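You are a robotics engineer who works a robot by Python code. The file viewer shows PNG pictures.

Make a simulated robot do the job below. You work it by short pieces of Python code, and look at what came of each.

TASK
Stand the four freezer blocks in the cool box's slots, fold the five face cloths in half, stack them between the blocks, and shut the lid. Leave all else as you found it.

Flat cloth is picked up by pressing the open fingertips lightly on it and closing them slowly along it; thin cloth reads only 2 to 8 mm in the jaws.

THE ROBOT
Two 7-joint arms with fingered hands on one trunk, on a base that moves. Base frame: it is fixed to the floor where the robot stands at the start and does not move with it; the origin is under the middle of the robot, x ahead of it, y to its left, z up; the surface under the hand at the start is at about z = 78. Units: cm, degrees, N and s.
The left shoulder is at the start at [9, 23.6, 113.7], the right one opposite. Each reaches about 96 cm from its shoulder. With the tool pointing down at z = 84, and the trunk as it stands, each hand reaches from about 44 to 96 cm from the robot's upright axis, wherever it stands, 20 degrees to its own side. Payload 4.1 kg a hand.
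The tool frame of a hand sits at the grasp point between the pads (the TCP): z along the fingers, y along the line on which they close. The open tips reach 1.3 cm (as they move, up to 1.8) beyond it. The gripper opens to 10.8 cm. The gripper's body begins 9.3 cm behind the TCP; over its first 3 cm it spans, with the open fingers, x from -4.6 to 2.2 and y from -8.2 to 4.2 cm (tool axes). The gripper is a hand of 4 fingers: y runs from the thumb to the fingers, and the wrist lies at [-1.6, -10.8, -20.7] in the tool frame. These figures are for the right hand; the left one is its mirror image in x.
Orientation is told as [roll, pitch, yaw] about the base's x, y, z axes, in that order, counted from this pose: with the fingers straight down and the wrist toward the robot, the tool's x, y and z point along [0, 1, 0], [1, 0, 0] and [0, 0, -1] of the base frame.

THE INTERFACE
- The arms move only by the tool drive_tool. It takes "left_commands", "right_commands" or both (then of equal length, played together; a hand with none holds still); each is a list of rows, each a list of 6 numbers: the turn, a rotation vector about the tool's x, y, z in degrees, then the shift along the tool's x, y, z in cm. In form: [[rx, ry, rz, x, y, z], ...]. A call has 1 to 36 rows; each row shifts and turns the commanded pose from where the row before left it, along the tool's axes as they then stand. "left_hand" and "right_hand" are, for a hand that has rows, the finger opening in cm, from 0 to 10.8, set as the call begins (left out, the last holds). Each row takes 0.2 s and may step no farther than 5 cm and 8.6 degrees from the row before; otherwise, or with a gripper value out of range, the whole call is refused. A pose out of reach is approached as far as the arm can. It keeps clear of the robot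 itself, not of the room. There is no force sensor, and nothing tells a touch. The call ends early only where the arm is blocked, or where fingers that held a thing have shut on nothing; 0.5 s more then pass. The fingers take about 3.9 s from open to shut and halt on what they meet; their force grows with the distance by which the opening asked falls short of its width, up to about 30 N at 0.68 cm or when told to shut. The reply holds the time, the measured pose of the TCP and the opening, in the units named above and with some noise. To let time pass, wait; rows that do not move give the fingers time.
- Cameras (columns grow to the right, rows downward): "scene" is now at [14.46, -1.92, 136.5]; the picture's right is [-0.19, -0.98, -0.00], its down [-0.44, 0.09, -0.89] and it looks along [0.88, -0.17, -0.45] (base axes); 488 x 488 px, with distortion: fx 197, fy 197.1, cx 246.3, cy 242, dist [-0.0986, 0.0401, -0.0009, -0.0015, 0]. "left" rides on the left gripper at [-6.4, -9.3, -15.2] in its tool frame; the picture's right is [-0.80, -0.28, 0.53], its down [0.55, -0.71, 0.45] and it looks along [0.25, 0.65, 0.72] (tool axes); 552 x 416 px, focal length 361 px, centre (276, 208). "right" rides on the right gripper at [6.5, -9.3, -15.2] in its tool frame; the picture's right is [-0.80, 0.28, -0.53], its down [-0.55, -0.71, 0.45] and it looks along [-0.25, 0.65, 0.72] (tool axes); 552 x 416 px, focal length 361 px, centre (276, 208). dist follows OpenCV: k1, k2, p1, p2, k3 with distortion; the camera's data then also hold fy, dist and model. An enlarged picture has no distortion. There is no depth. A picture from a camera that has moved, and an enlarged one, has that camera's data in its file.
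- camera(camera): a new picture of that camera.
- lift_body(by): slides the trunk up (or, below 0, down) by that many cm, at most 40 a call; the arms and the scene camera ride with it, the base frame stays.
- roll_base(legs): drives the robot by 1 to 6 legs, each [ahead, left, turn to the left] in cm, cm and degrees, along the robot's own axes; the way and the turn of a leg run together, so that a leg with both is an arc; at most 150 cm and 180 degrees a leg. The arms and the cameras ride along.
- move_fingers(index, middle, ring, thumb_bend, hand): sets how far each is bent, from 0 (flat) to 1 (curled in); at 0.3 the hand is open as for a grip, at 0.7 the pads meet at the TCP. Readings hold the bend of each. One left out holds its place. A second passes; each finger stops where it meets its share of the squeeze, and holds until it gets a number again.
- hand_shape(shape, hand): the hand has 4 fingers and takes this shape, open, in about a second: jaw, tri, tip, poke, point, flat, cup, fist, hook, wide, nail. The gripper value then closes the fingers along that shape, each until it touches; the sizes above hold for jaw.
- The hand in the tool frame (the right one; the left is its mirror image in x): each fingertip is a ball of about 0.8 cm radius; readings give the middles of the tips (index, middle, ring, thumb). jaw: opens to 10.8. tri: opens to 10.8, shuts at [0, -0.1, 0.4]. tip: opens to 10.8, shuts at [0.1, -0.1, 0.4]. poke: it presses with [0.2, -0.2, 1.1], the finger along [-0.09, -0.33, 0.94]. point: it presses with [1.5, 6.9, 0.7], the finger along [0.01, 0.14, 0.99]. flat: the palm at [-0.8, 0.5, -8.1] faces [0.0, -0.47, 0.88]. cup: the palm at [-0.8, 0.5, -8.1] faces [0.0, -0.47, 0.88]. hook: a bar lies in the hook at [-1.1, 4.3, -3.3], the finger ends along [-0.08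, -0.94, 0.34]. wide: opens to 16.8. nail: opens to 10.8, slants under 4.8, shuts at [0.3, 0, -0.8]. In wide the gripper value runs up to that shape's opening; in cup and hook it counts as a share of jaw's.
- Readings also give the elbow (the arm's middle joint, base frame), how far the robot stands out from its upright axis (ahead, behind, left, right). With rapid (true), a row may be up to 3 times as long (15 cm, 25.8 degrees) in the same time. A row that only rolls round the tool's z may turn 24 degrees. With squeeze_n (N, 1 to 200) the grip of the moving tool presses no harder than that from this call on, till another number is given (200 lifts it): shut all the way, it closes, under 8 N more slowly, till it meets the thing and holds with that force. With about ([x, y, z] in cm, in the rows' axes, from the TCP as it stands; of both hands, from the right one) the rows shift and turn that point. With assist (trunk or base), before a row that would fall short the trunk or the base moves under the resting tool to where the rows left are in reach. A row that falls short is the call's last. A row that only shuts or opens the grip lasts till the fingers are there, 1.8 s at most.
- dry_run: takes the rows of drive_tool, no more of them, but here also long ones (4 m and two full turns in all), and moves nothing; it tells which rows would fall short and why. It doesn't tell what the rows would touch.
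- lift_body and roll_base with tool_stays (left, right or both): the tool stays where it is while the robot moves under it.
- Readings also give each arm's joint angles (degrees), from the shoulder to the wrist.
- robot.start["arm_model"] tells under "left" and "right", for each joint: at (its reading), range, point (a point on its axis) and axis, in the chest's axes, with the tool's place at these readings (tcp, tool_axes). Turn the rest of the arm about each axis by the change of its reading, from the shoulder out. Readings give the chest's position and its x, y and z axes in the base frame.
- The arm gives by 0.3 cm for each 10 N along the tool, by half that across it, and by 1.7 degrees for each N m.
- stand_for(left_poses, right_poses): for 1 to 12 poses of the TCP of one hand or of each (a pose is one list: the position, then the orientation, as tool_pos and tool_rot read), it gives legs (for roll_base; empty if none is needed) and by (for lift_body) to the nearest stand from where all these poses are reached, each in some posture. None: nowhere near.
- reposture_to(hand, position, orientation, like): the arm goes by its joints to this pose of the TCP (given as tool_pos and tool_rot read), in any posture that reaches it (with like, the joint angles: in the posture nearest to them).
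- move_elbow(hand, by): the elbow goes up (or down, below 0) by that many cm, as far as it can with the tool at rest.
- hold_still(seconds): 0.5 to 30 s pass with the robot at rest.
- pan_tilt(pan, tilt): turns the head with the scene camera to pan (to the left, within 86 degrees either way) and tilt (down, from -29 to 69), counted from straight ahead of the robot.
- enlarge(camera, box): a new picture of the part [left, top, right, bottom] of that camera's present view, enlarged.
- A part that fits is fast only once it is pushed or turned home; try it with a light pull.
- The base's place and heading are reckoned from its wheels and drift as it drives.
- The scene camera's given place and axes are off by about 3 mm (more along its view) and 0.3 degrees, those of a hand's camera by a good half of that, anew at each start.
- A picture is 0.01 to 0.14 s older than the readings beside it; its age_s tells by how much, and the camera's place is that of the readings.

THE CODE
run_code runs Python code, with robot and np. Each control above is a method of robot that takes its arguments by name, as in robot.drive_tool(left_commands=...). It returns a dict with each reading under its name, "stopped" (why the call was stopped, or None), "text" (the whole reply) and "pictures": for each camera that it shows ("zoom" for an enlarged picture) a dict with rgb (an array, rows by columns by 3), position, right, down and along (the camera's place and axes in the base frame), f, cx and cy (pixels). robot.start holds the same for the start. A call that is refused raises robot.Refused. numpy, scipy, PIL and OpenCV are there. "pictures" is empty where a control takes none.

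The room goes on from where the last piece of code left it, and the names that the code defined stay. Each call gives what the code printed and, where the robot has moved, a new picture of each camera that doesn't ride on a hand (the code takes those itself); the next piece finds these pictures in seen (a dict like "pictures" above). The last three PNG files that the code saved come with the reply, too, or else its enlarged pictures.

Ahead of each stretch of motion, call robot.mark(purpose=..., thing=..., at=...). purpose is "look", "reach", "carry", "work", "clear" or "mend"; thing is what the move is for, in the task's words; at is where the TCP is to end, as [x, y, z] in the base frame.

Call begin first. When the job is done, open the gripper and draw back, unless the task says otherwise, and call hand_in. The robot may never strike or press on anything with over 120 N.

Request:
begin()

```text
The code runs in /workdir/runs/start0.
time: 0.0
left_tool_pos: [59.6, 7.08, 95.73]
left_tool_rot: [0.1, 0.0, 0.0]
left_width: 10.75
left_shape: jaw
left_bend: [0.3, 0.3, 0.3, 0.3]
left_fingertips: [[-0.92, 6.06, 0.44], [1.0, 6.24, 0.34], [2.82, 6.29, 0.02], [0.68, -6.14, 0.25]]
left_joint angles: [65.3, 41.7, -55.8, 127.4, 45.0, -103.8, 84.3]
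left_elbow: [42.4, 40.4, 104.8]
right_tool_pos: [48.27, -40.86, 97.48]
right_tool_rot: [0.1, 0.1, 0.0]
right_width: 10.79
right_shape: jaw
right_bend: [0.3, 0.3, 0.3, 0.3]
right_fingertips: [[0.86, 6.08, 0.43], [-0.91, 6.22, 0.45], [-2.8, 6.18, -0.01], [-0.67, -6.1, 0.24]]
right_joint angles: [4.1, 89.1, 10.8, 120.1, -103.0, 71.6, -147.0]
right_elbow: [11.1, -62.1, 112.7]
trunk travel left (down, up): [-63.1, 30.9]
robot x, y, heading: [-0.31, -0.0, 0.1]
stands out: [68.0, 29.0, 48.0, 69.0]
chest position: [0.38, -0.16, 112.42]
chest axes: [[1.0, 0.0, -0.0034], [0.0, 1.0, 0.0014], [0.0034, -0.0014, 1.0]]
head pan, tilt: [-10.9, 26.6]
at 0 s; pictures: scene
```

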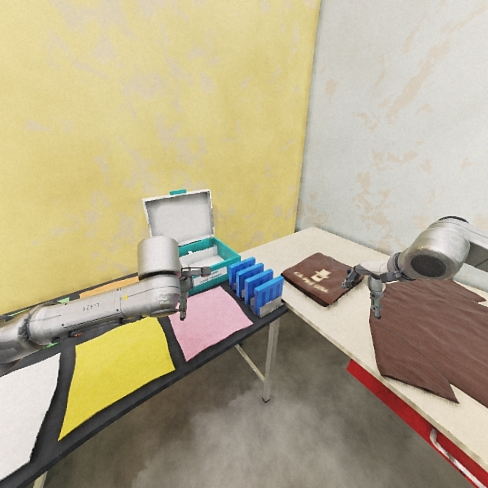

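```python
import numpy as np, json
from PIL import Image
print(robot.start.keys())
for k,v in robot.start.items():
    if k not in('pictures','text'): print(k, v)
p=robot.start['pictures']['scene']
print({k:v for k,v in p.items() if k!='rgb'})
z=robot.enlarge(camera='scene',box=[120,170,320,370])
print(z['text'])
zz=z['pictures']['zoom']; print({k:v for k,v in zz.items() if k!='rgb'}, zz['rgb'].shape)
Image.fromarray(zz['rgb']).save('z1.png')
for c in ('left','right'):
    r=robot.camera(camera=c); Image.fromarray(r['pictures'][c]['rgb']).save(c+'.png')
```

```text
dict_keys(['stopped', 'text', 'time', 'left_tool_pos', 'left_tool_rot', 'left_width', 'left_shape', 'left_bend', 'left_fingertips', 'left_joint angles', 'left_elbow', 'right_tool_pos', 'right_tool_rot', 'right_width', 'right_shape', 'right_bend', 'right_fingertips', 'right_joint angles', 'right_elbow', 'trunk travel left (down, up)', 'robot x, y, heading', 'stands out', 'chest position', 'chest axes', 'head pan, tilt', 'pictures', 'arm_model'])
stopped None
time 0.0
left_tool_pos [59.6, 7.08, 95.73]
left_tool_rot [0.1, 0.0, 0.0]
left_width 10.75
left_shape jaw
left_bend [0.3, 0.3, 0.3, 0.3]
left_fingertips [[-0.92, 6.06, 0.44], [1.0, 6.24, 0.34], [2.82, 6.29, 0.02], [0.68, -6.14, 0.25]]
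left_joint angles [65.3, 41.7, -55.8, 127.4, 45.0, -103.8, 84.3]
left_elbow [42.4, 40.4, 104.8]
right_tool_pos [48.27, -40.86, 97.48]
right_tool_rot [0.1, 0.1, 0.0]
right_width 10.79
right_shape jaw
right_bend [0.3, 0.3, 0.3, 0.3]
right_fingertips [[0.86, 6.08, 0.43], [-0.91, 6.22, 0.45], [-2.8, 6.18, -0.01], [-0.67, -6.1, 0.24]]
right_joint angles [4.1, 89.1, 10.8, 120.1, -103.0, 71.6, -147.0]
right_elbow [11.1, -62.1, 112.7]
trunk travel left (down, up) [-63.1, 30.9]
robot x, y, heading [-0.31, -0.0, 0.1]
stands out [68.0, 29.0, 48.0, 69.0]
chest position [0.38, -0.16, 112.42]
chest axes [[1.0, 0.0, -0.0034], [0.0, 1.0, 0.0014], [0.0034, -0.0014, 1.0]]
head pan, tilt [-10.9, 26.6]
arm_model {'left': {'at': [65.29, 41.69, -55.77, 127.39, 44.95, -103.8, 84.31], 'range': [[-66.0, 170.0], [-23.0, 147.0], [-147.0, 147.0], [2.0, 144.0], [-164.0, 164.0], [-115.0, 115.0], [-172.0, 172.0]], 'point': [[6.62, 16.72, 0.03], [8.59, 23.71, 1.24], [18.1, 29.55, -1.51], [42.0, 40.56, -7.49], [44.39, 30.04, -5.19], [48.01, 9.01, 4.35], [51.35, 9.0, -0.02]], 'axis': [[0.001, -0.9558, -0.2942], [0.415, -0.2673, 0.8697], [-0.8275, -0.5082, 0.2387], [-0.1304, -0.2396, -0.9621], [0.0686, 0.9659, -0.2498], [-0.7911, -0.0999, -0.6035], [-0.6067, 0.0018, 0.7949]], 'slides': [False, False, False, False, False, False, False], 'tcp': [58.96, 7.35, -16.28], 'tool_axes': [[0.0005, 1.0, -0.0019], [1.0, -0.0005, 0.0061], [0.0061, -0.0019, -1.0]]}, 'right': {'at': [4.13, 89.06, 10.8, 120.09, -103.03, 71.59, -146.98], 'range': [[-66.0, 170.0], [-23.0, 147.0], [-147.0, 147.0], [2.0, 144.0], [-164.0, 164.0], [-115.0, 115.0], [-172.0, 172.0]], 'point': [[6.62, -16.41, 0.08], [6.78, -23.77, 0.09], [7.04, -35.25, -0.07], [10.68, -61.98, 0.36], [20.98, -59.23, 3.16], [36.67, -42.16, 6.16], [40.01, -42.17, 1.79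]], 'axis': [[-0.001, -0.9549, 0.2968], [-0.9972, -0.0214, -0.0721], [0.0224, -0.9996, -0.0143], [-0.2574, -0.0196, 0.9661], [0.8246, 0.5167, 0.2301], [-0.4327, 0.8383, -0.3316], [0.6061, -0.0018, -0.7954]], 'slides': [False, False, False, False, False, False, False], 'tcp': [47.61, -40.58, -14.48], 'tool_axes': [[0.0009, 1.0, -0.0016], [1.0, -0.0008, 0.0053], [0.0053, -0.0016, -1.0]]}}
{'position': array([ 14.46,  -1.92, 136.5 ]), 'right': array([-1.884e-01, -9.821e-01, -7.000e-04]), 'down': array([-0.4426,  0.0856, -0.8926]), 'along': array([ 0.8767, -0.1679, -0.4508]), 'f': 197.0, 'cx': 246.3, 'cy': 242.0, 'fy': 197.1, 'dist': array([-0.0986,  0.0401, -0.0009, -0.0015,  0.    ]), 'model': 'radial', 'age_s': 0.03}
2.31 times; it has an f, cx and cy of its own
{'position': array([ 14.46,  -1.92, 136.5 ]), 'right': array([-1.884e-01, -9.821e-01, -7.000e-04]), 'down': array([-0.4426,  0.0856, -0.8926]), 'along': array([ 0.8767, -0.1679, -0.4508]), 'f': 455.2, 'cx': 308.6, 'cy': 173.6, 'age_s': 0.03} (488, 488, 3)
at 0 s; pictures: z1.png, left.png, right.png
```

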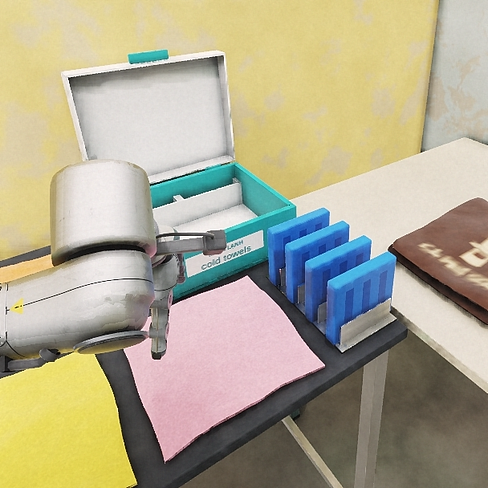

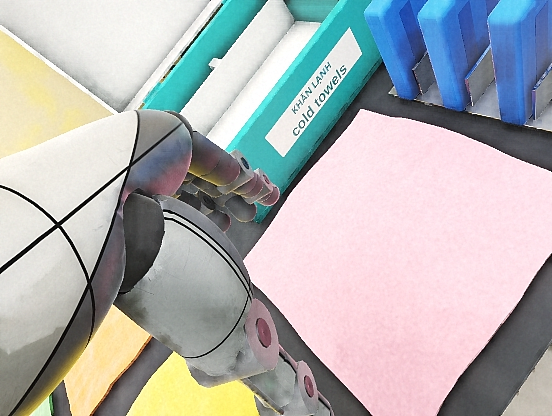

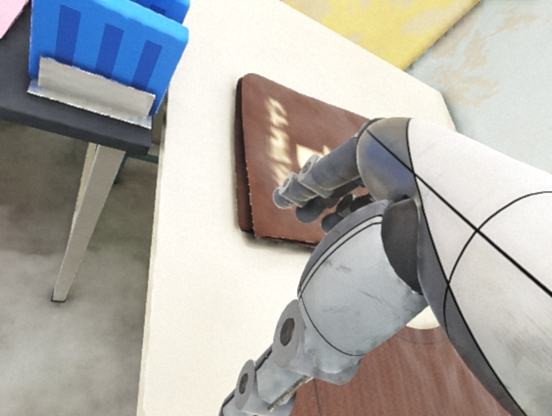

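```python
import cv2
from scipy.spatial.transform import Rotation as Rot
def save(p,name,scale=1):
    im=Image.fromarray(p['rgb'] if isinstance(p,dict) else p)
    if scale!=1: im=im.resize((int(im.width*scale),int(im.height*scale)),Image.BICUBIC)
    im.save(name)
def ray(p,u,v):
    if 'dist' in p and p['dist'] is not None:
        K=np.array([[p['f'],0,p['cx']],[0,p.get('fy',p['f']),p['cy']],[0,0,1]])
        x,y=cv2.undistortPointsIter(np.array([[[u,v]]],float),K,np.array(p['dist'],float),None,None,(3,50,1e-9))[0,0]
    else:
        x=(u-p['cx'])/p['f']; y=(v-p['cy'])/p['f']
    d=np.array(p['along'])+x*np.array(p['right'])+y*np.array(p['down'])
    return np.array(p['position'],float),d/np.linalg.norm(d)
def hit(p,u,v,z):
    o,d=ray(p,u,v); return o+d*(z-o[2])/d[2]
def proj(p,P):
    P=np.array(P,float)-p['position']
    x=P@p['right']/(P@p['along']); y=P@p['down']/(P@p['along'])
    if 'dist' in p and p['dist'] is not None:
        k1,k2,p1,p2,k3=p['dist']; r2=x*x+y*y; s=1+k1*r2+k2*r2*r2+k3*r2**3
        x,y=x*s+2*p1*x*y+p2*(r2+2*x*x), y*s+p1*(r2+2*y*y)+2*p2*x*y
    return np.array([p['cx']+p['f']*x,p['cy']+p.get('fy',p['f'])*y]).T
def tri(*obs):
    A=np.zeros((3,3));b=np.zeros(3);rs=[]
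    for p,u,v in obs:
        o,d=ray(p,u,v); M=np.eye(3)-np.outer(d,d); A+=M;b+=M@o; rs.append((o,M))
    X=np.linalg.solve(A,b)
    return X,[round(float(np.linalg.norm(M@(X-o))),2) for o,M in rs]
np.set_printoptions(precision=2,suppress=True)
S0=robot.start['pictures']['scene']; Z0=zz
L0=robot.camera(camera='left')['pictures']['left']; R0=robot.camera(camera='right')['pictures']['right']
robot.mark(purpose='look',thing='the table with the cool box and face cloths',at=[59.6,7.1,95.7])
r=robot.pan_tilt(pan=30,tilt=38)
print(r['text'])
S1=robot.camera(camera='scene')['pictures']['scene']
save(S1,'s1.png',2)
```

```text
time: 1.5
left_tool_pos: [59.63, 7.1, 95.75]
left_tool_rot: [0.1, 0.1, 0.0]
left_width: 10.75
left_shape: jaw
left_bend: [0.3, 0.3, 0.3, 0.3]
left_fingertips: [[-0.92, 6.06, 0.44], [1.0, 6.24, 0.34], [2.82, 6.29, 0.02], [0.68, -6.14, 0.25]]
left_joint angles: [65.3, 41.7, -55.7, 127.3, 45.0, -103.8, 84.2]
left_elbow: [42.4, 40.4, 104.9]
right_tool_pos: [48.29, -40.88, 97.45]
right_tool_rot: [0.1, 0.1, 0.0]
right_width: 10.79
right_shape: jaw
right_bend: [0.3, 0.3, 0.3, 0.3]
right_fingertips: [[0.86, 6.08, 0.43], [-0.91, 6.22, 0.45], [-2.8, 6.18, -0.01], [-0.67, -6.1, 0.24]]
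right_joint angles: [4.1, 89.1, 10.7, 120.0, -103.0, 71.5, -147.1]
right_elbow: [11.1, -62.1, 112.7]
trunk travel left (down, up): [-63.1, 30.9]
robot x, y, heading: [-0.31, -0.0, 0.1]
stands out: [68.0, 29.0, 48.0, 69.0]
chest position: [0.38, -0.15, 112.42]
chest axes: [[1.0, 0.0, -0.0034], [0.0, 1.0, 0.0014], [0.0034, -0.0014, 1.0]]
head pan, tilt: [30.0, 38.0]
at 1 s; pictures: scene, s1.png
```

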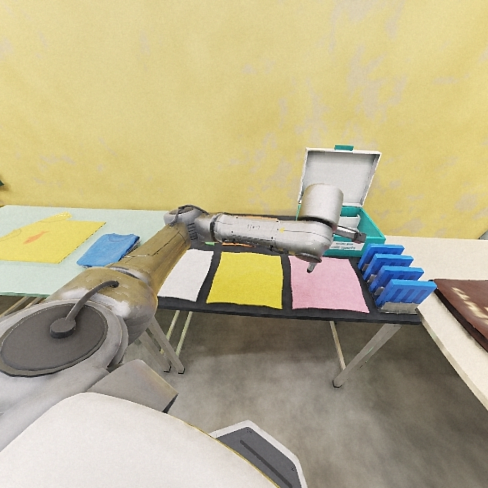

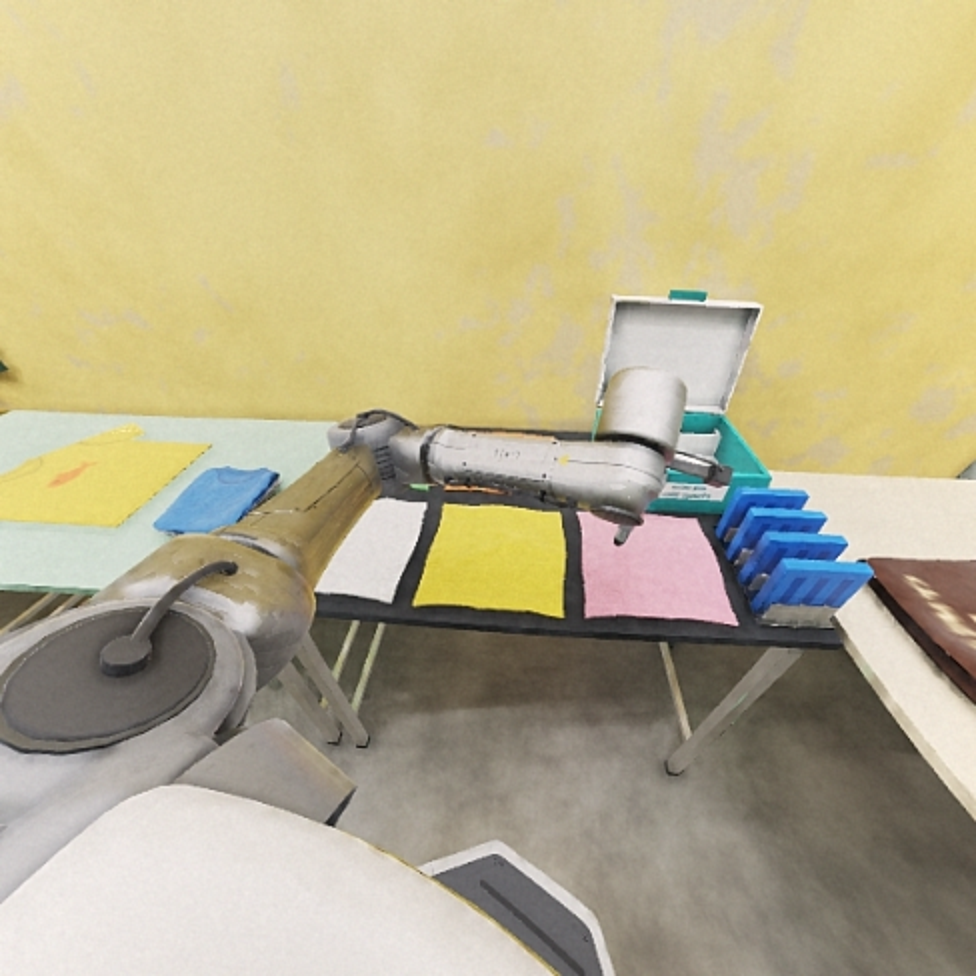

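```python
def zoom(cam,box,name=None,scale=1):
    z=robot.enlarge(camera=cam,box=[int(b) for b in box])['pictures']['zoom']
    if name: save(z,name,scale)
    return z
Z1=zoom('scene',[280,135,450,335],'a.png',2)
Z2=zoom('scene',[140,190,320,330],'b.png',2)
for nm,(u,v) in dict(tfl=(316,612),tfr=(840,645),tback=(500,430),pfl=(585,617),pfr=(738,625),pbl=(580,512),pbr=(697,518),yfl=(413,605),yfr=(563,617),ybl=(443,504),ybr=(560,512),wfr=(391,602),wbr=(427,503), rt1=(846,632),rt2=(975,790),lt=(10,410),lt2=(100,588)).items():
    print(nm,hit(S1,u/2,v/2,78))
```

```text
tfl [30.4  48.71 78.  ]
tfr [ 66.9  -28.58  78.  ]
tback [97.79 50.93 78.  ]
pfl [52.21  9.4  78.  ]
pfr [ 62.88 -13.62  78.  ]
pbl [76.26 19.23 78.  ]
pbr [86.94 -3.65 78.  ]
yfl [39.97 35.49 78.  ]
yfr [50.44 12.59 78.  ]
ybl [63.81 46.28 78.  ]
ybr [74.13 22.99 78.  ]
wfr [38.52 39.12 78.  ]
wbr [62.32 49.54 78.  ]
rt1 [ 70.13 -29.74  78.  ]
rt2 [ 52.96 -38.62  78.  ]
lt [ 30.5  197.24  78.  ]
lt2 [13.   87.12 78.  ]
at 1 s; pictures: a.png, b.png
```

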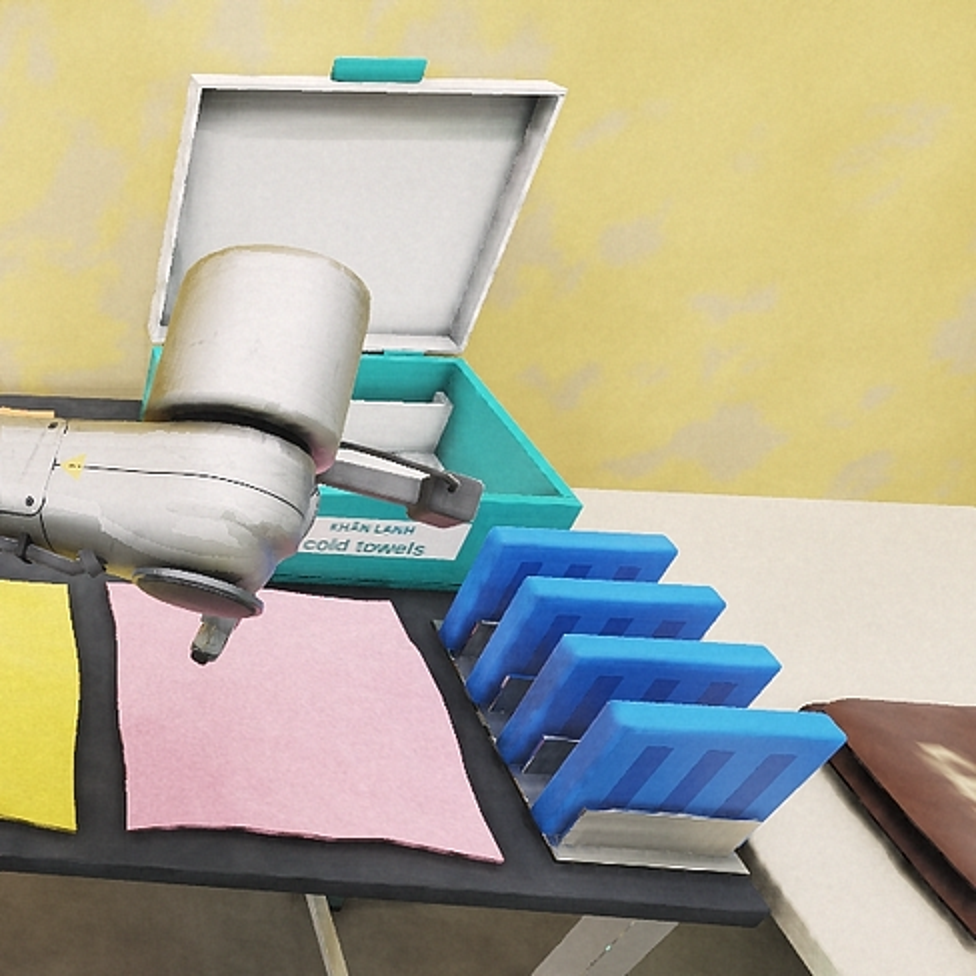

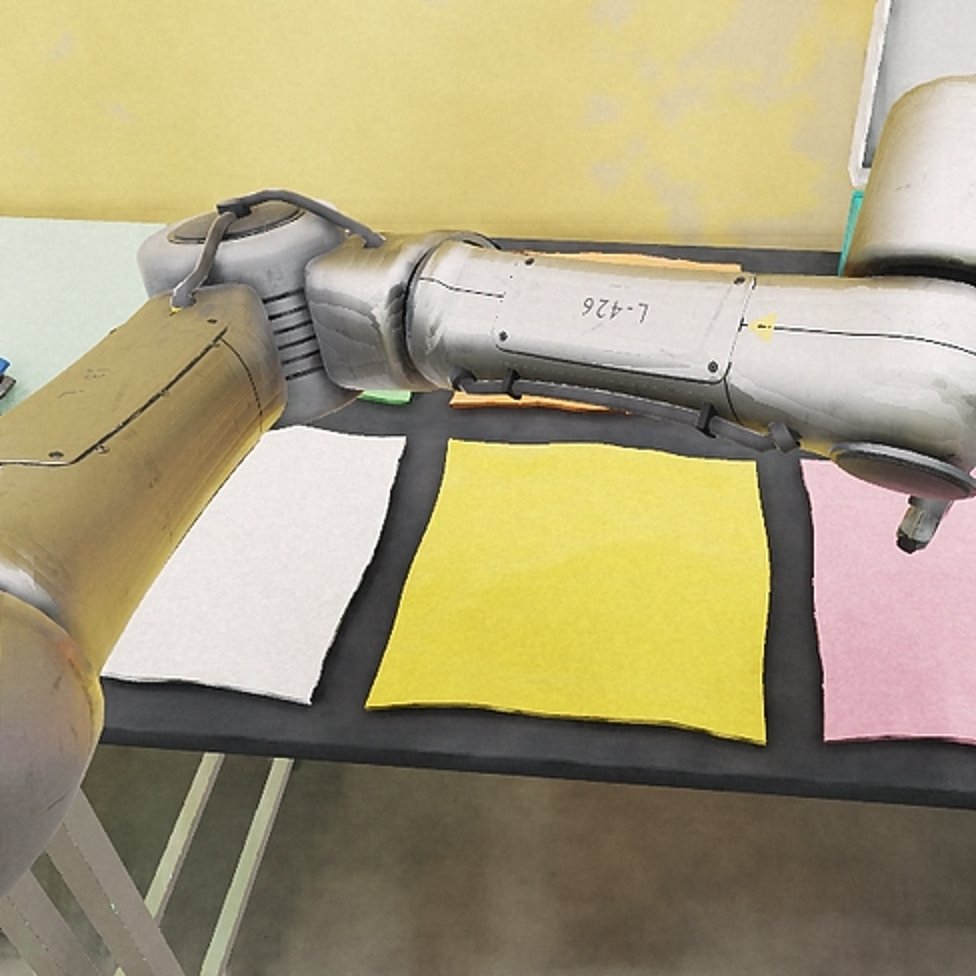

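```python
Z3=zoom('scene',[345,230,445,330],'a.png',2)
L0=robot.camera(camera='left')['pictures']['left']; R0=robot.camera(camera='right')['pictures']['right']
save(L0,'b.png',2); save(R0,'c.png',2)
print(L0['position'],R0['position'],S1['position'])
for z in (0,15,25,35): print(z,hit(S1,497/2,842/2,z),hit(S1,575/2,892/2,z))
print(hit(S1,675/2,770/2,0),hit(S1,362/2,745/2,0))
```

```text
[ 50.24   0.74 110.93] [ 39.11 -34.38 112.67] [ 12.92   4.13 134.73]
0 [29.44 12.61  0.  ] [31.   -8.53  0.  ]
15 [27.6  11.67 15.  ] [28.99 -7.12 15.  ]
25 [26.37 11.04 25.  ] [27.65 -6.18 25.  ]
35 [25.15 10.41 35.  ] [26.31 -5.24 35.  ]
[ 69.37 -25.35   0.  ] [28.55 59.94  0.  ]
at 1 s; pictures: a.png, b.png, c.png
```

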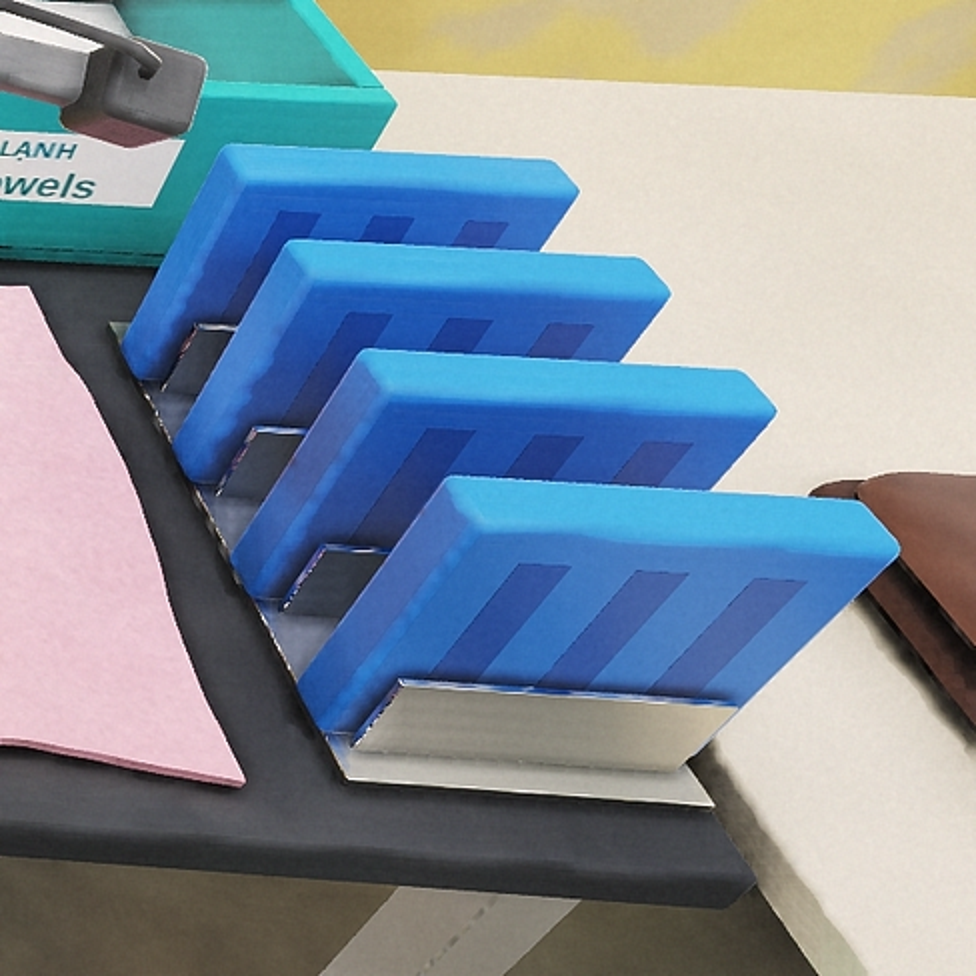

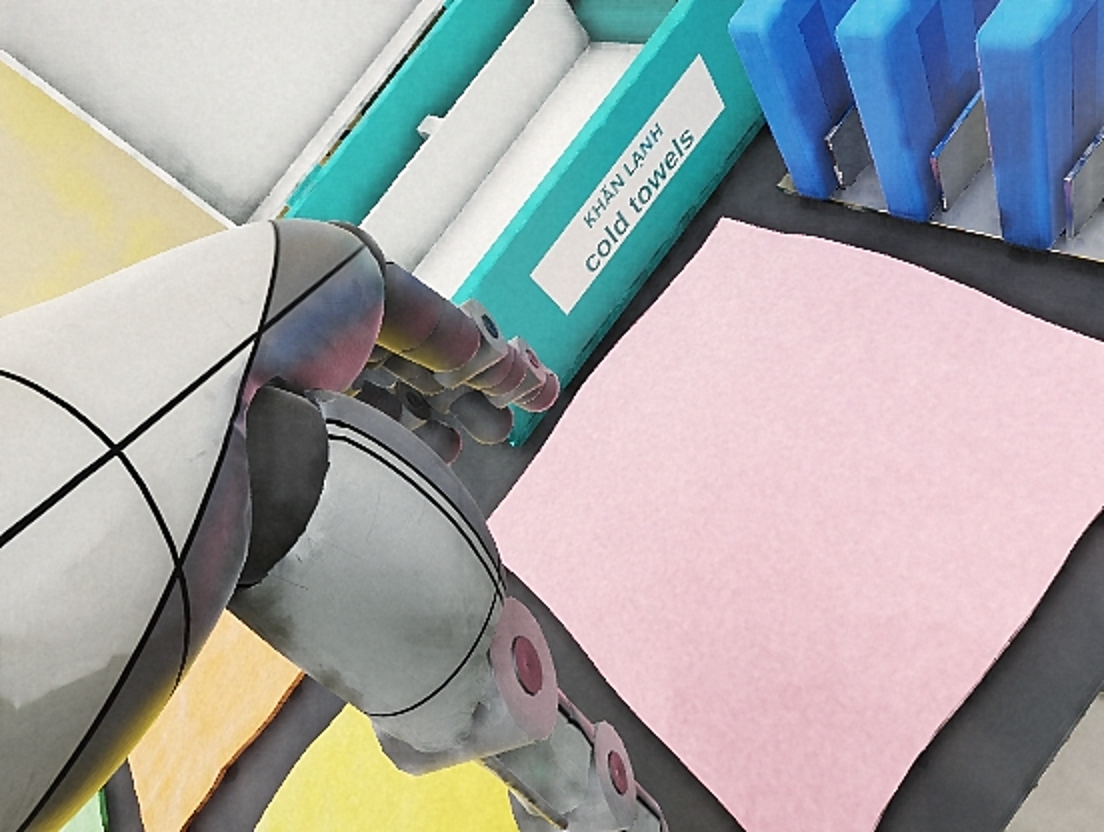

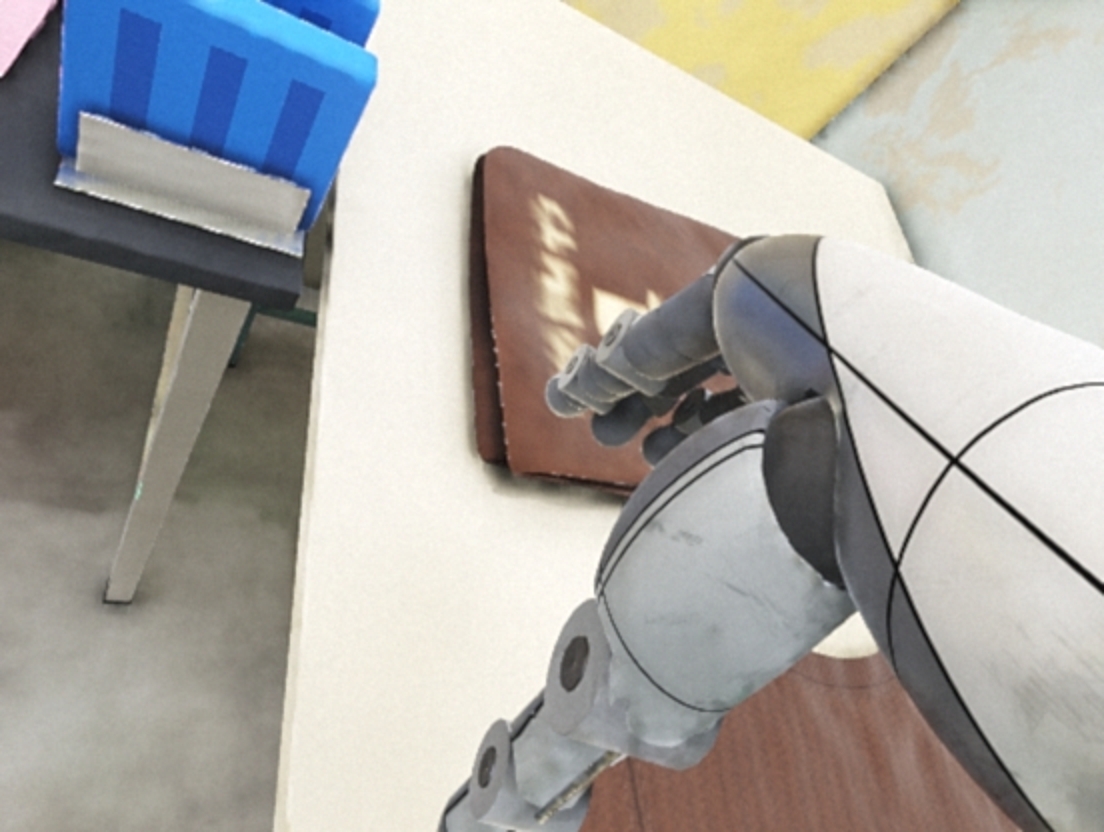

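```python
TH=np.radians(25.3)
def uv(P):
    P=np.array(P,float); c,s=np.cos(TH),np.sin(TH)
    return np.array([c*P[...,0]+s*P[...,1],-s*P[...,0]+c*P[...,1],P[...,2]]).T
def xy(Q):
    Q=np.array(Q,float); c,s=np.cos(TH),np.sin(TH)
    return np.array([c*Q[...,0]-s*Q[...,1],s*Q[...,0]+c*Q[...,1],Q[...,2]]).T
def T2(nm,*obs,sc=2):
    X,e=tri(*[(p,(u+.5)/sc-.5,(v+.5)/sc-.5) for p,u,v in obs]); print(nm,uv(X),e); return uv(X)
def H2(nm,p,u,v,z,sc=2):
    X=uv(hit(p,(u+.5)/sc-.5,(v+.5)/sc-.5,z)); print(nm,X); return X
T2('rack FL',(Z3,347,779),(R0,55,184))
T2('rack FR',(Z3,713,806),(R0,302,254))
T2('rack plate TL',(Z3,400,681),(R0,80,113))
T2('rack plate TR',(Z3,738,706),(R0,309,190))
T2('pink BR',(Z3,29,287),(L0,722,218))
T2('pink FR',(Z3,244,781),(R0,1,77))
T2('pink BL',(Z1,107,583),(L0,487,521))
T2('rack BL',(Z3,108,323),(L0,778,185))
T2('blk1 stripe1 TL',(Z3,520,564),(R0,124,10))
T2('blk1 stripe3 TR',(Z3,807,581),(R0,325,92))
T2('blk1 TFR',(Z3,899,548),(R0,376,75))
T2('label TR',(Z3,184,140),(L0,700,55))
T2('label BR',(Z3,154,207),(L0,725,108))
T2('blk4 TFL',(Z3,240,178),(L0,757,28))
T2('blk3 TFL',(Z3,307,272),(L0,880,35))
T2('blk2 TFL',(Z3,383,390),(L0,1035,50))
for z in (86,87,88,89):
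    H2('box FRtop',Z3,397,103,z); H2('box BRtop',Z1,462,358,z); H2('box BLtop',Z1,153,346,z)
H2('box FL bottom',L0,513,447,78); H2('box F bottom',Z3,150,268,78);H2('box F bottom',L0,765,125,78)
```

```text
rack FL [ 50.84 -42.6   78.31] [0.24, 0.24]
rack FR [ 50.82 -54.84  78.46] [0.13, 0.13]
rack plate TL [ 52.15 -43.25  82.33] [0.28, 0.28]
rack plate TR [ 51.91 -54.04  82.61] [0.22, 0.22]
pink BR [ 71.71 -36.99  82.62] [0.05, 0.05]
pink FR [ 51.74 -39.24  80.23] [2.0, 2.0]
pink BL [ 78.33 -15.09  76.66] [0.4, 0.4]
rack BL [ 71.03 -40.53  81.35] [0.04, 0.04]
blk1 stripe1 TL [ 52.55 -44.48  88.48] [0.23, 0.23]
blk1 stripe3 TR [ 52.4  -53.08  88.69] [0.24, 0.24]
blk1 TFR [ 52.57 -54.93  90.49] [0.13, 0.13]
label TR [ 76.16 -43.42  87.39] [0.26, 0.26]
label BR [ 73.27 -41.44  86.04] [0.25, 0.25]
blk4 TFL [ 70.06 -42.19  90.36] [0.13, 0.13]
blk3 TFL [ 62.59 -40.69  91.93] [0.27, 0.27]
blk2 TFL [ 57.44 -41.09  91.26] [0.32, 0.32]
box FRtop [ 82.06 -55.92  86.  ]
box BRtop [109.66 -56.09  86.  ]
box BLtop [109.94 -21.76  86.  ]
box FRtop [ 80.65 -54.81  87.  ]
box BRtop [107.69 -54.97  87.  ]
box BLtop [107.96 -21.35  87.  ]
box FRtop [ 79.25 -53.7   88.  ]
box BRtop [105.71 -53.86  88.  ]
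box BLtop [105.98 -20.94  88.  ]
box FRtop [ 77.84 -52.59  89.  ]
box BRtop [103.74 -52.75  89.  ]
box BLtop [104.   -20.53  89.  ]
box FL bottom [ 78.63 -20.09  78.  ]
box F bottom [ 78.68 -46.41  78.  ]
box F bottom [ 77.86 -46.82  78.  ]
at 1 s; pictures: none, as the robot has not moved
```

```python
RT0=np.array([[0,1,0],[1,0,0],[0,0,-1]],float).T
def Rb(rpy): return Rot.from_euler('xyz',rpy,degrees=True).as_matrix()@RT0
def rpy_of(R): return Rot.from_matrix(R@RT0.T).as_euler('xyz',degrees=True)
def Rt(roll=0,pitch=0,yaw=0): return Rb([roll,pitch,yaw+np.degrees(TH)])
ST=dict(r)
def upd(r):
    for k,v in r.items():
        if k not in('pictures',): ST[k]=v
    return r
def meas(h): return np.array(ST[h+'_tool_pos'],float),Rb(ST[h+'_tool_rot'])
def show(hs=('left','right')):
    for h in hs:
        p,R=meas(h); e=rpy_of(R); e[2]-=np.degrees(TH)
        print(h,'uvz',uv(p),'rpy',e,'w',ST[h+'_width'],'q',ST[h+'_joint angles'],'elb',uv(ST[h+'_elbow']))
    b=ST['robot x, y, heading']; print('base',uv([b[0],b[1],0])[:2],round(b[2]-np.degrees(TH),2),'chest z',ST['chest position'][2],'t',ST['time'],'stopped',ST['stopped'])
AM=robot.start['arm_model']
def fk(h,q,allp=False):
    m=AM[h]; R=np.eye(3); t=np.zeros(3); pts=[]
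    for i in range(7):
        a=np.array(m['axis'][i]);p=np.array(m['point'][i])
        pts.append(R@p+t)
        Ri=Rot.from_rotvec(a/np.linalg.norm(a)*np.radians(q[i]-m['at'][i])).as_matrix()
        t=t+R@(p-Ri@p); R=R@Ri
    P=R@np.array(m['tcp'])+t; Rr=R@np.array(m['tool_axes']).T
    return (P,Rr,pts) if allp else (P,Rr)
from scipy.optimize import least_squares
def ik(h,P,R,q0,w=0.003):
    lo,hi=np.array(AM[h]['range']).T; q0=np.clip(np.array(q0,float),lo+3.1,hi-3.1)
    def f(q):
        p,r=fk(h,q); return np.r_[p-P,Rot.from_matrix(r@R.T).as_rotvec()*30,(q-q0)*w]
    s=least_squares(f,q0,bounds=(lo+3,hi-3)); return s.x,np.linalg.norm(s.fun[:6])
for lift in (0,12,20):
  for bu in (14,18,22):
    out=[]
    for tgt in ([54,-48.7,89],[54,-48.7,100],[101.5,-29.5,90],[101.5,-29.5,101],[101.5,-44,90]):
        P=np.array(tgt)-[bu+0.7,-18,112.4+lift]
        q,e=ik('right',P,RT0,ST['right_joint angles']); out.append((round(e,1),int(q[3]),int(q[5])))
    print(lift,bu,out)
show()
```

```text
0 14 [(np.float64(1.2), 140, 81), (np.float64(0.0), 140, 81), (np.float64(0.0), 40, 69), (np.float64(0.0), 38, 76), (np.float64(0.0), 40, 62)]
0 18 [(np.float64(2.4), 140, 50), (np.float64(0.8), 140, 64), (np.float64(0.0), 56, 76), (np.float64(0.0), 55, 84), (np.float64(0.0), 57, 73)]
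0 22 [(np.float64(5.0), 140, 48), (np.float64(3.4), 140, 66), (np.float64(0.0), 69, 81), (np.float64(0.0), 67, 89), (np.float64(0.0), 69, 77)]
12 14 [(np.float64(0.0), 138, 75), (np.float64(1.2), 140, 81), (np.float64(0.0), 31, 56), (np.float64(0.0), 40, 68), (np.float64(0.1), 30, 43)]
12 18 [(np.float64(1.3), 140, 79), (np.float64(3.6), 140, 68), (np.float64(0.0), 50, 64), (np.float64(0.0), 56, 75), (np.float64(0.0), 51, 61)]
12 22 [(np.float64(3.3), 140, 75), (np.float64(5.0), 140, 47), (np.float64(0.0), 64, 70), (np.float64(0.0), 69, 80), (np.float64(0.0), 64, 65)]
20 14 [(np.float64(0.0), 131, 66), (np.float64(0.0), 140, 77), (np.float64(0.4), 10, 39), (np.float64(0.0), 35, 60), (np.float64(1.4), 23, 32)]
20 18 [(np.float64(0.0), 136, 65), (np.float64(2.3), 140, 78), (np.float64(0.0), 41, 54), (np.float64(0.0), 53, 68), (np.float64(0.0), 41, 48)]
20 22 [(np.float64(0.0), 140, 63), (np.float64(4.4), 140, 72), (np.float64(0.0), 57, 61), (np.float64(0.0), 66, 73), (np.float64(0.0), 57, 56)]
left uvz [ 56.94 -19.06  95.75] rpy [  0.1   0.1 -25.3] w 10.75 q [65.3, 41.7, -55.7, 127.3, 45.0, -103.8, 84.2] elb [ 55.6  18.4 104.9]
right uvz [ 26.19 -57.6   97.45] rpy [  0.1   0.1 -25.3] w 10.79 q [4.1, 89.1, 10.7, 120.0, -103.0, 71.5, -147.1] elb [-16.5  -60.89 112.7 ]
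base [-0.28  0.13] -25.2 chest z 112.42 t 1.5 stopped None
at 1 s; pictures: none, as the robot has not moved
```

```python
def base_to(u,v,hd=0,**kw):
    b=ST['robot x, y, heading']; tgt=xy([u,v,0])[:2]; d=tgt-np.array(b[:2])
    th=np.radians(hd)+TH-np.radians(b[2]); a=np.radians(b[2])+th/2
    loc=np.array([np.cos(a)*d[0]+np.sin(a)*d[1],-np.sin(a)*d[0]+np.cos(a)*d[1]])
    if abs(th)>1e-3: loc*= (th/2)/np.sin(th/2)
    leg=[round(float(loc[0]),2),round(float(loc[1]),2),round(float(np.degrees(th)),2)]
    print('leg',leg); return upd(robot.roll_base(legs=[leg],**kw))
def mark(p,thing,Q): robot.mark(purpose=p,thing=thing,at=[round(float(a),1) for a in xy(Q)])
def cam(c,name=None,scale=2):
    p=robot.camera(camera=c)['pictures'][c]
    if name: save(p,name,scale)
    return p
mark('reach','freezer blocks',[62.6,-56,109.5])
upd(robot.lift_body(by=12))
base_to(14,-15)
upd(robot.pan_tilt(pan=-14,tilt=45))
show()
S2=cam('scene','a.png'); L2=cam('left','b.png'); R2=cam('right','c.png')
```

```text
leg [17.38, -11.75, 25.2]
left uvz [ 74.36  -8.08 107.73] rpy [0.1 0.1 0.1] w 10.75 q [65.3, 41.7, -55.7, 127.4, 45.0, -103.9, 84.3] elb [ 57.06  25.24 116.8 ]
right uvz [ 63.09 -56.03 109.46] rpy [0.1 0.1 0. ] w 10.79 q [4.1, 89.2, 10.8, 120.1, -102.9, 71.5, -146.9] elb [ 25.91 -77.4  124.7 ]
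base [ 14.85 -15.45] 0.1 chest z 124.4 t 7.4 stopped None
at 7 s; pictures: scene, a.png, b.png, c.png
```

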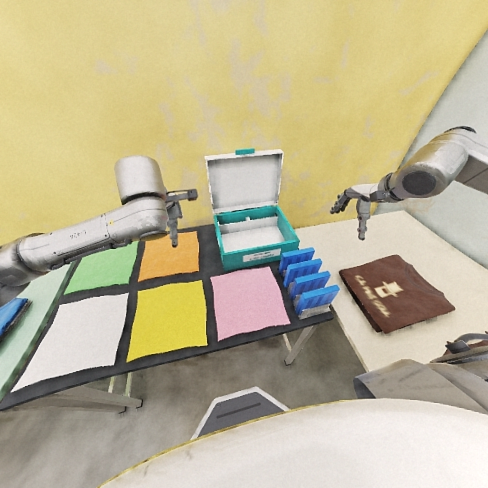

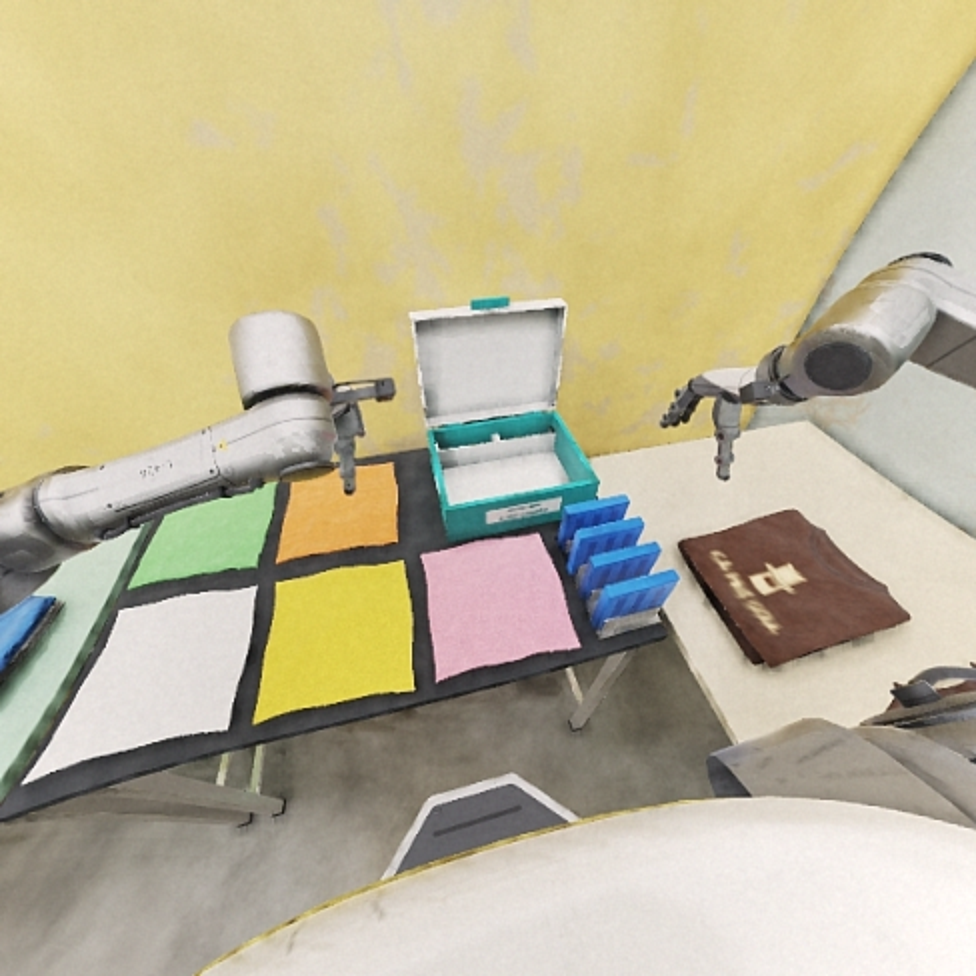

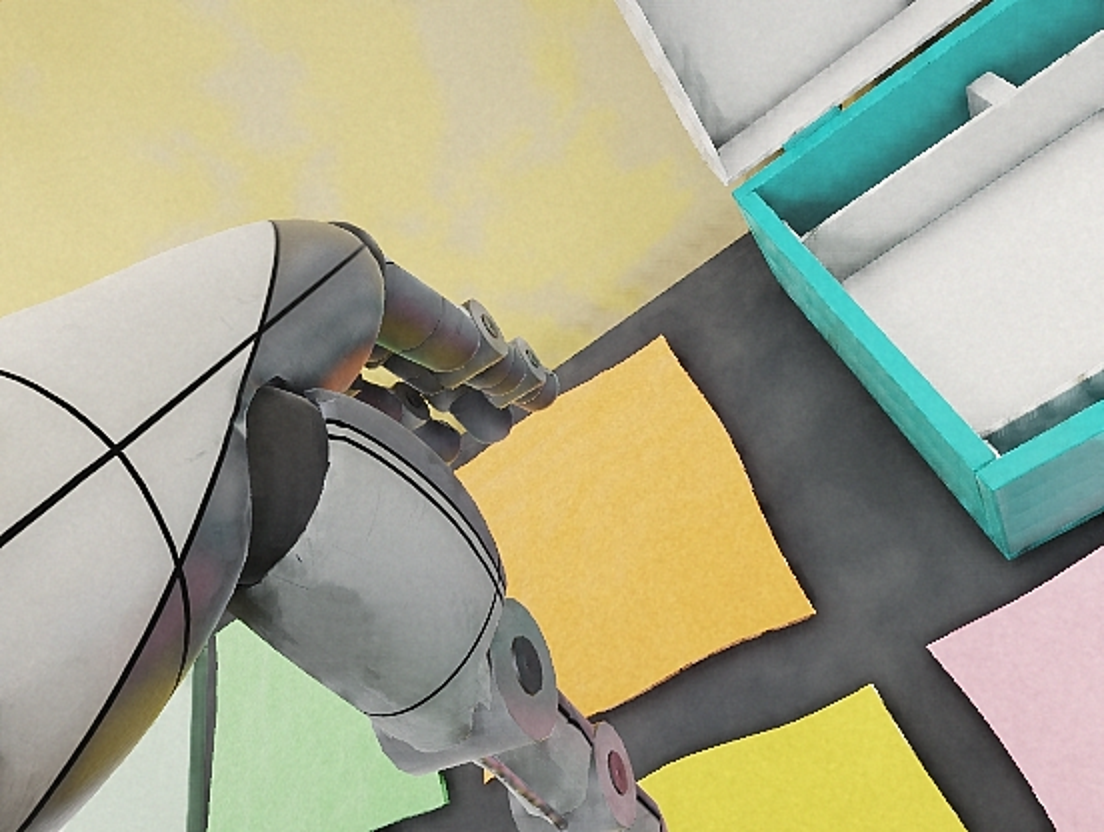

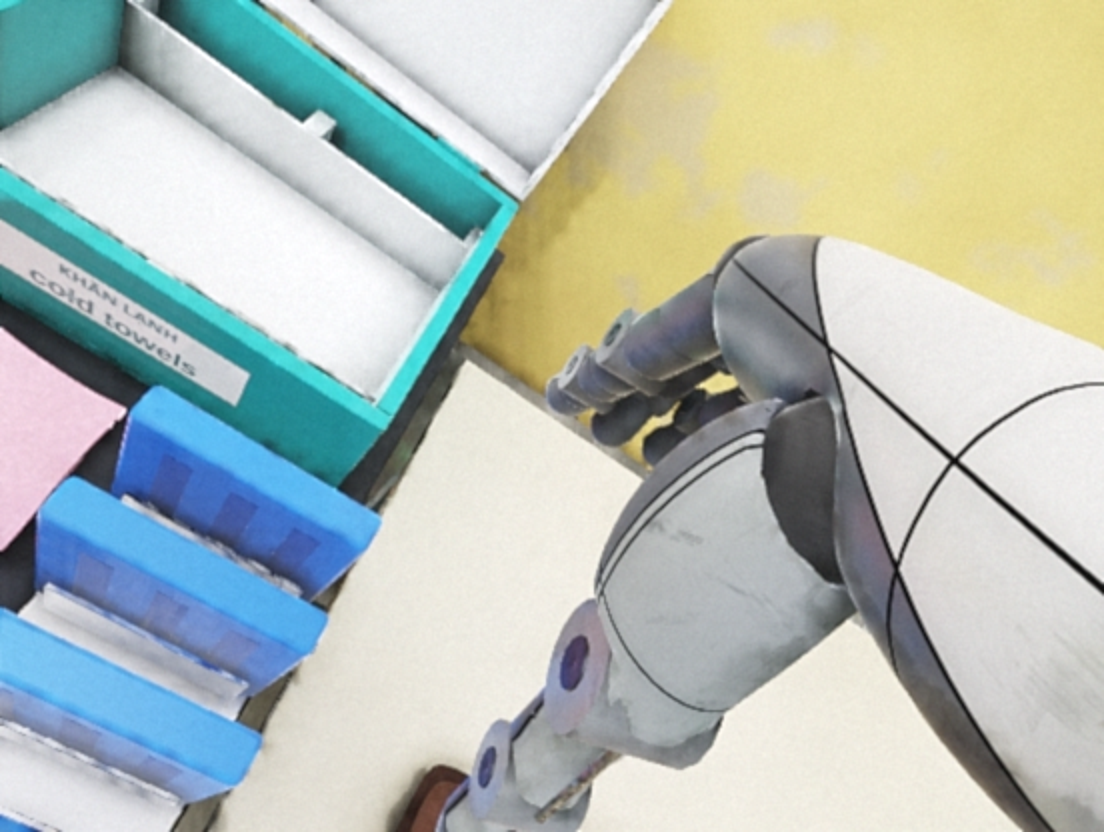

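```python
ZS=zoom('scene',[205,185,310,290],'a.png',2)
ZL=zoom('left',[330,0,552,300],'b.png',2)
ZR=zoom('right',[0,0,290,270],'c.png',2)
print(ZS['rgb'].shape,ZL['rgb'].shape,ZR['rgb'].shape)
```

```text
(488, 488, 3) (416, 552, 3) (416, 552, 3)
at 7 s; pictures: a.png, b.png, c.png
```

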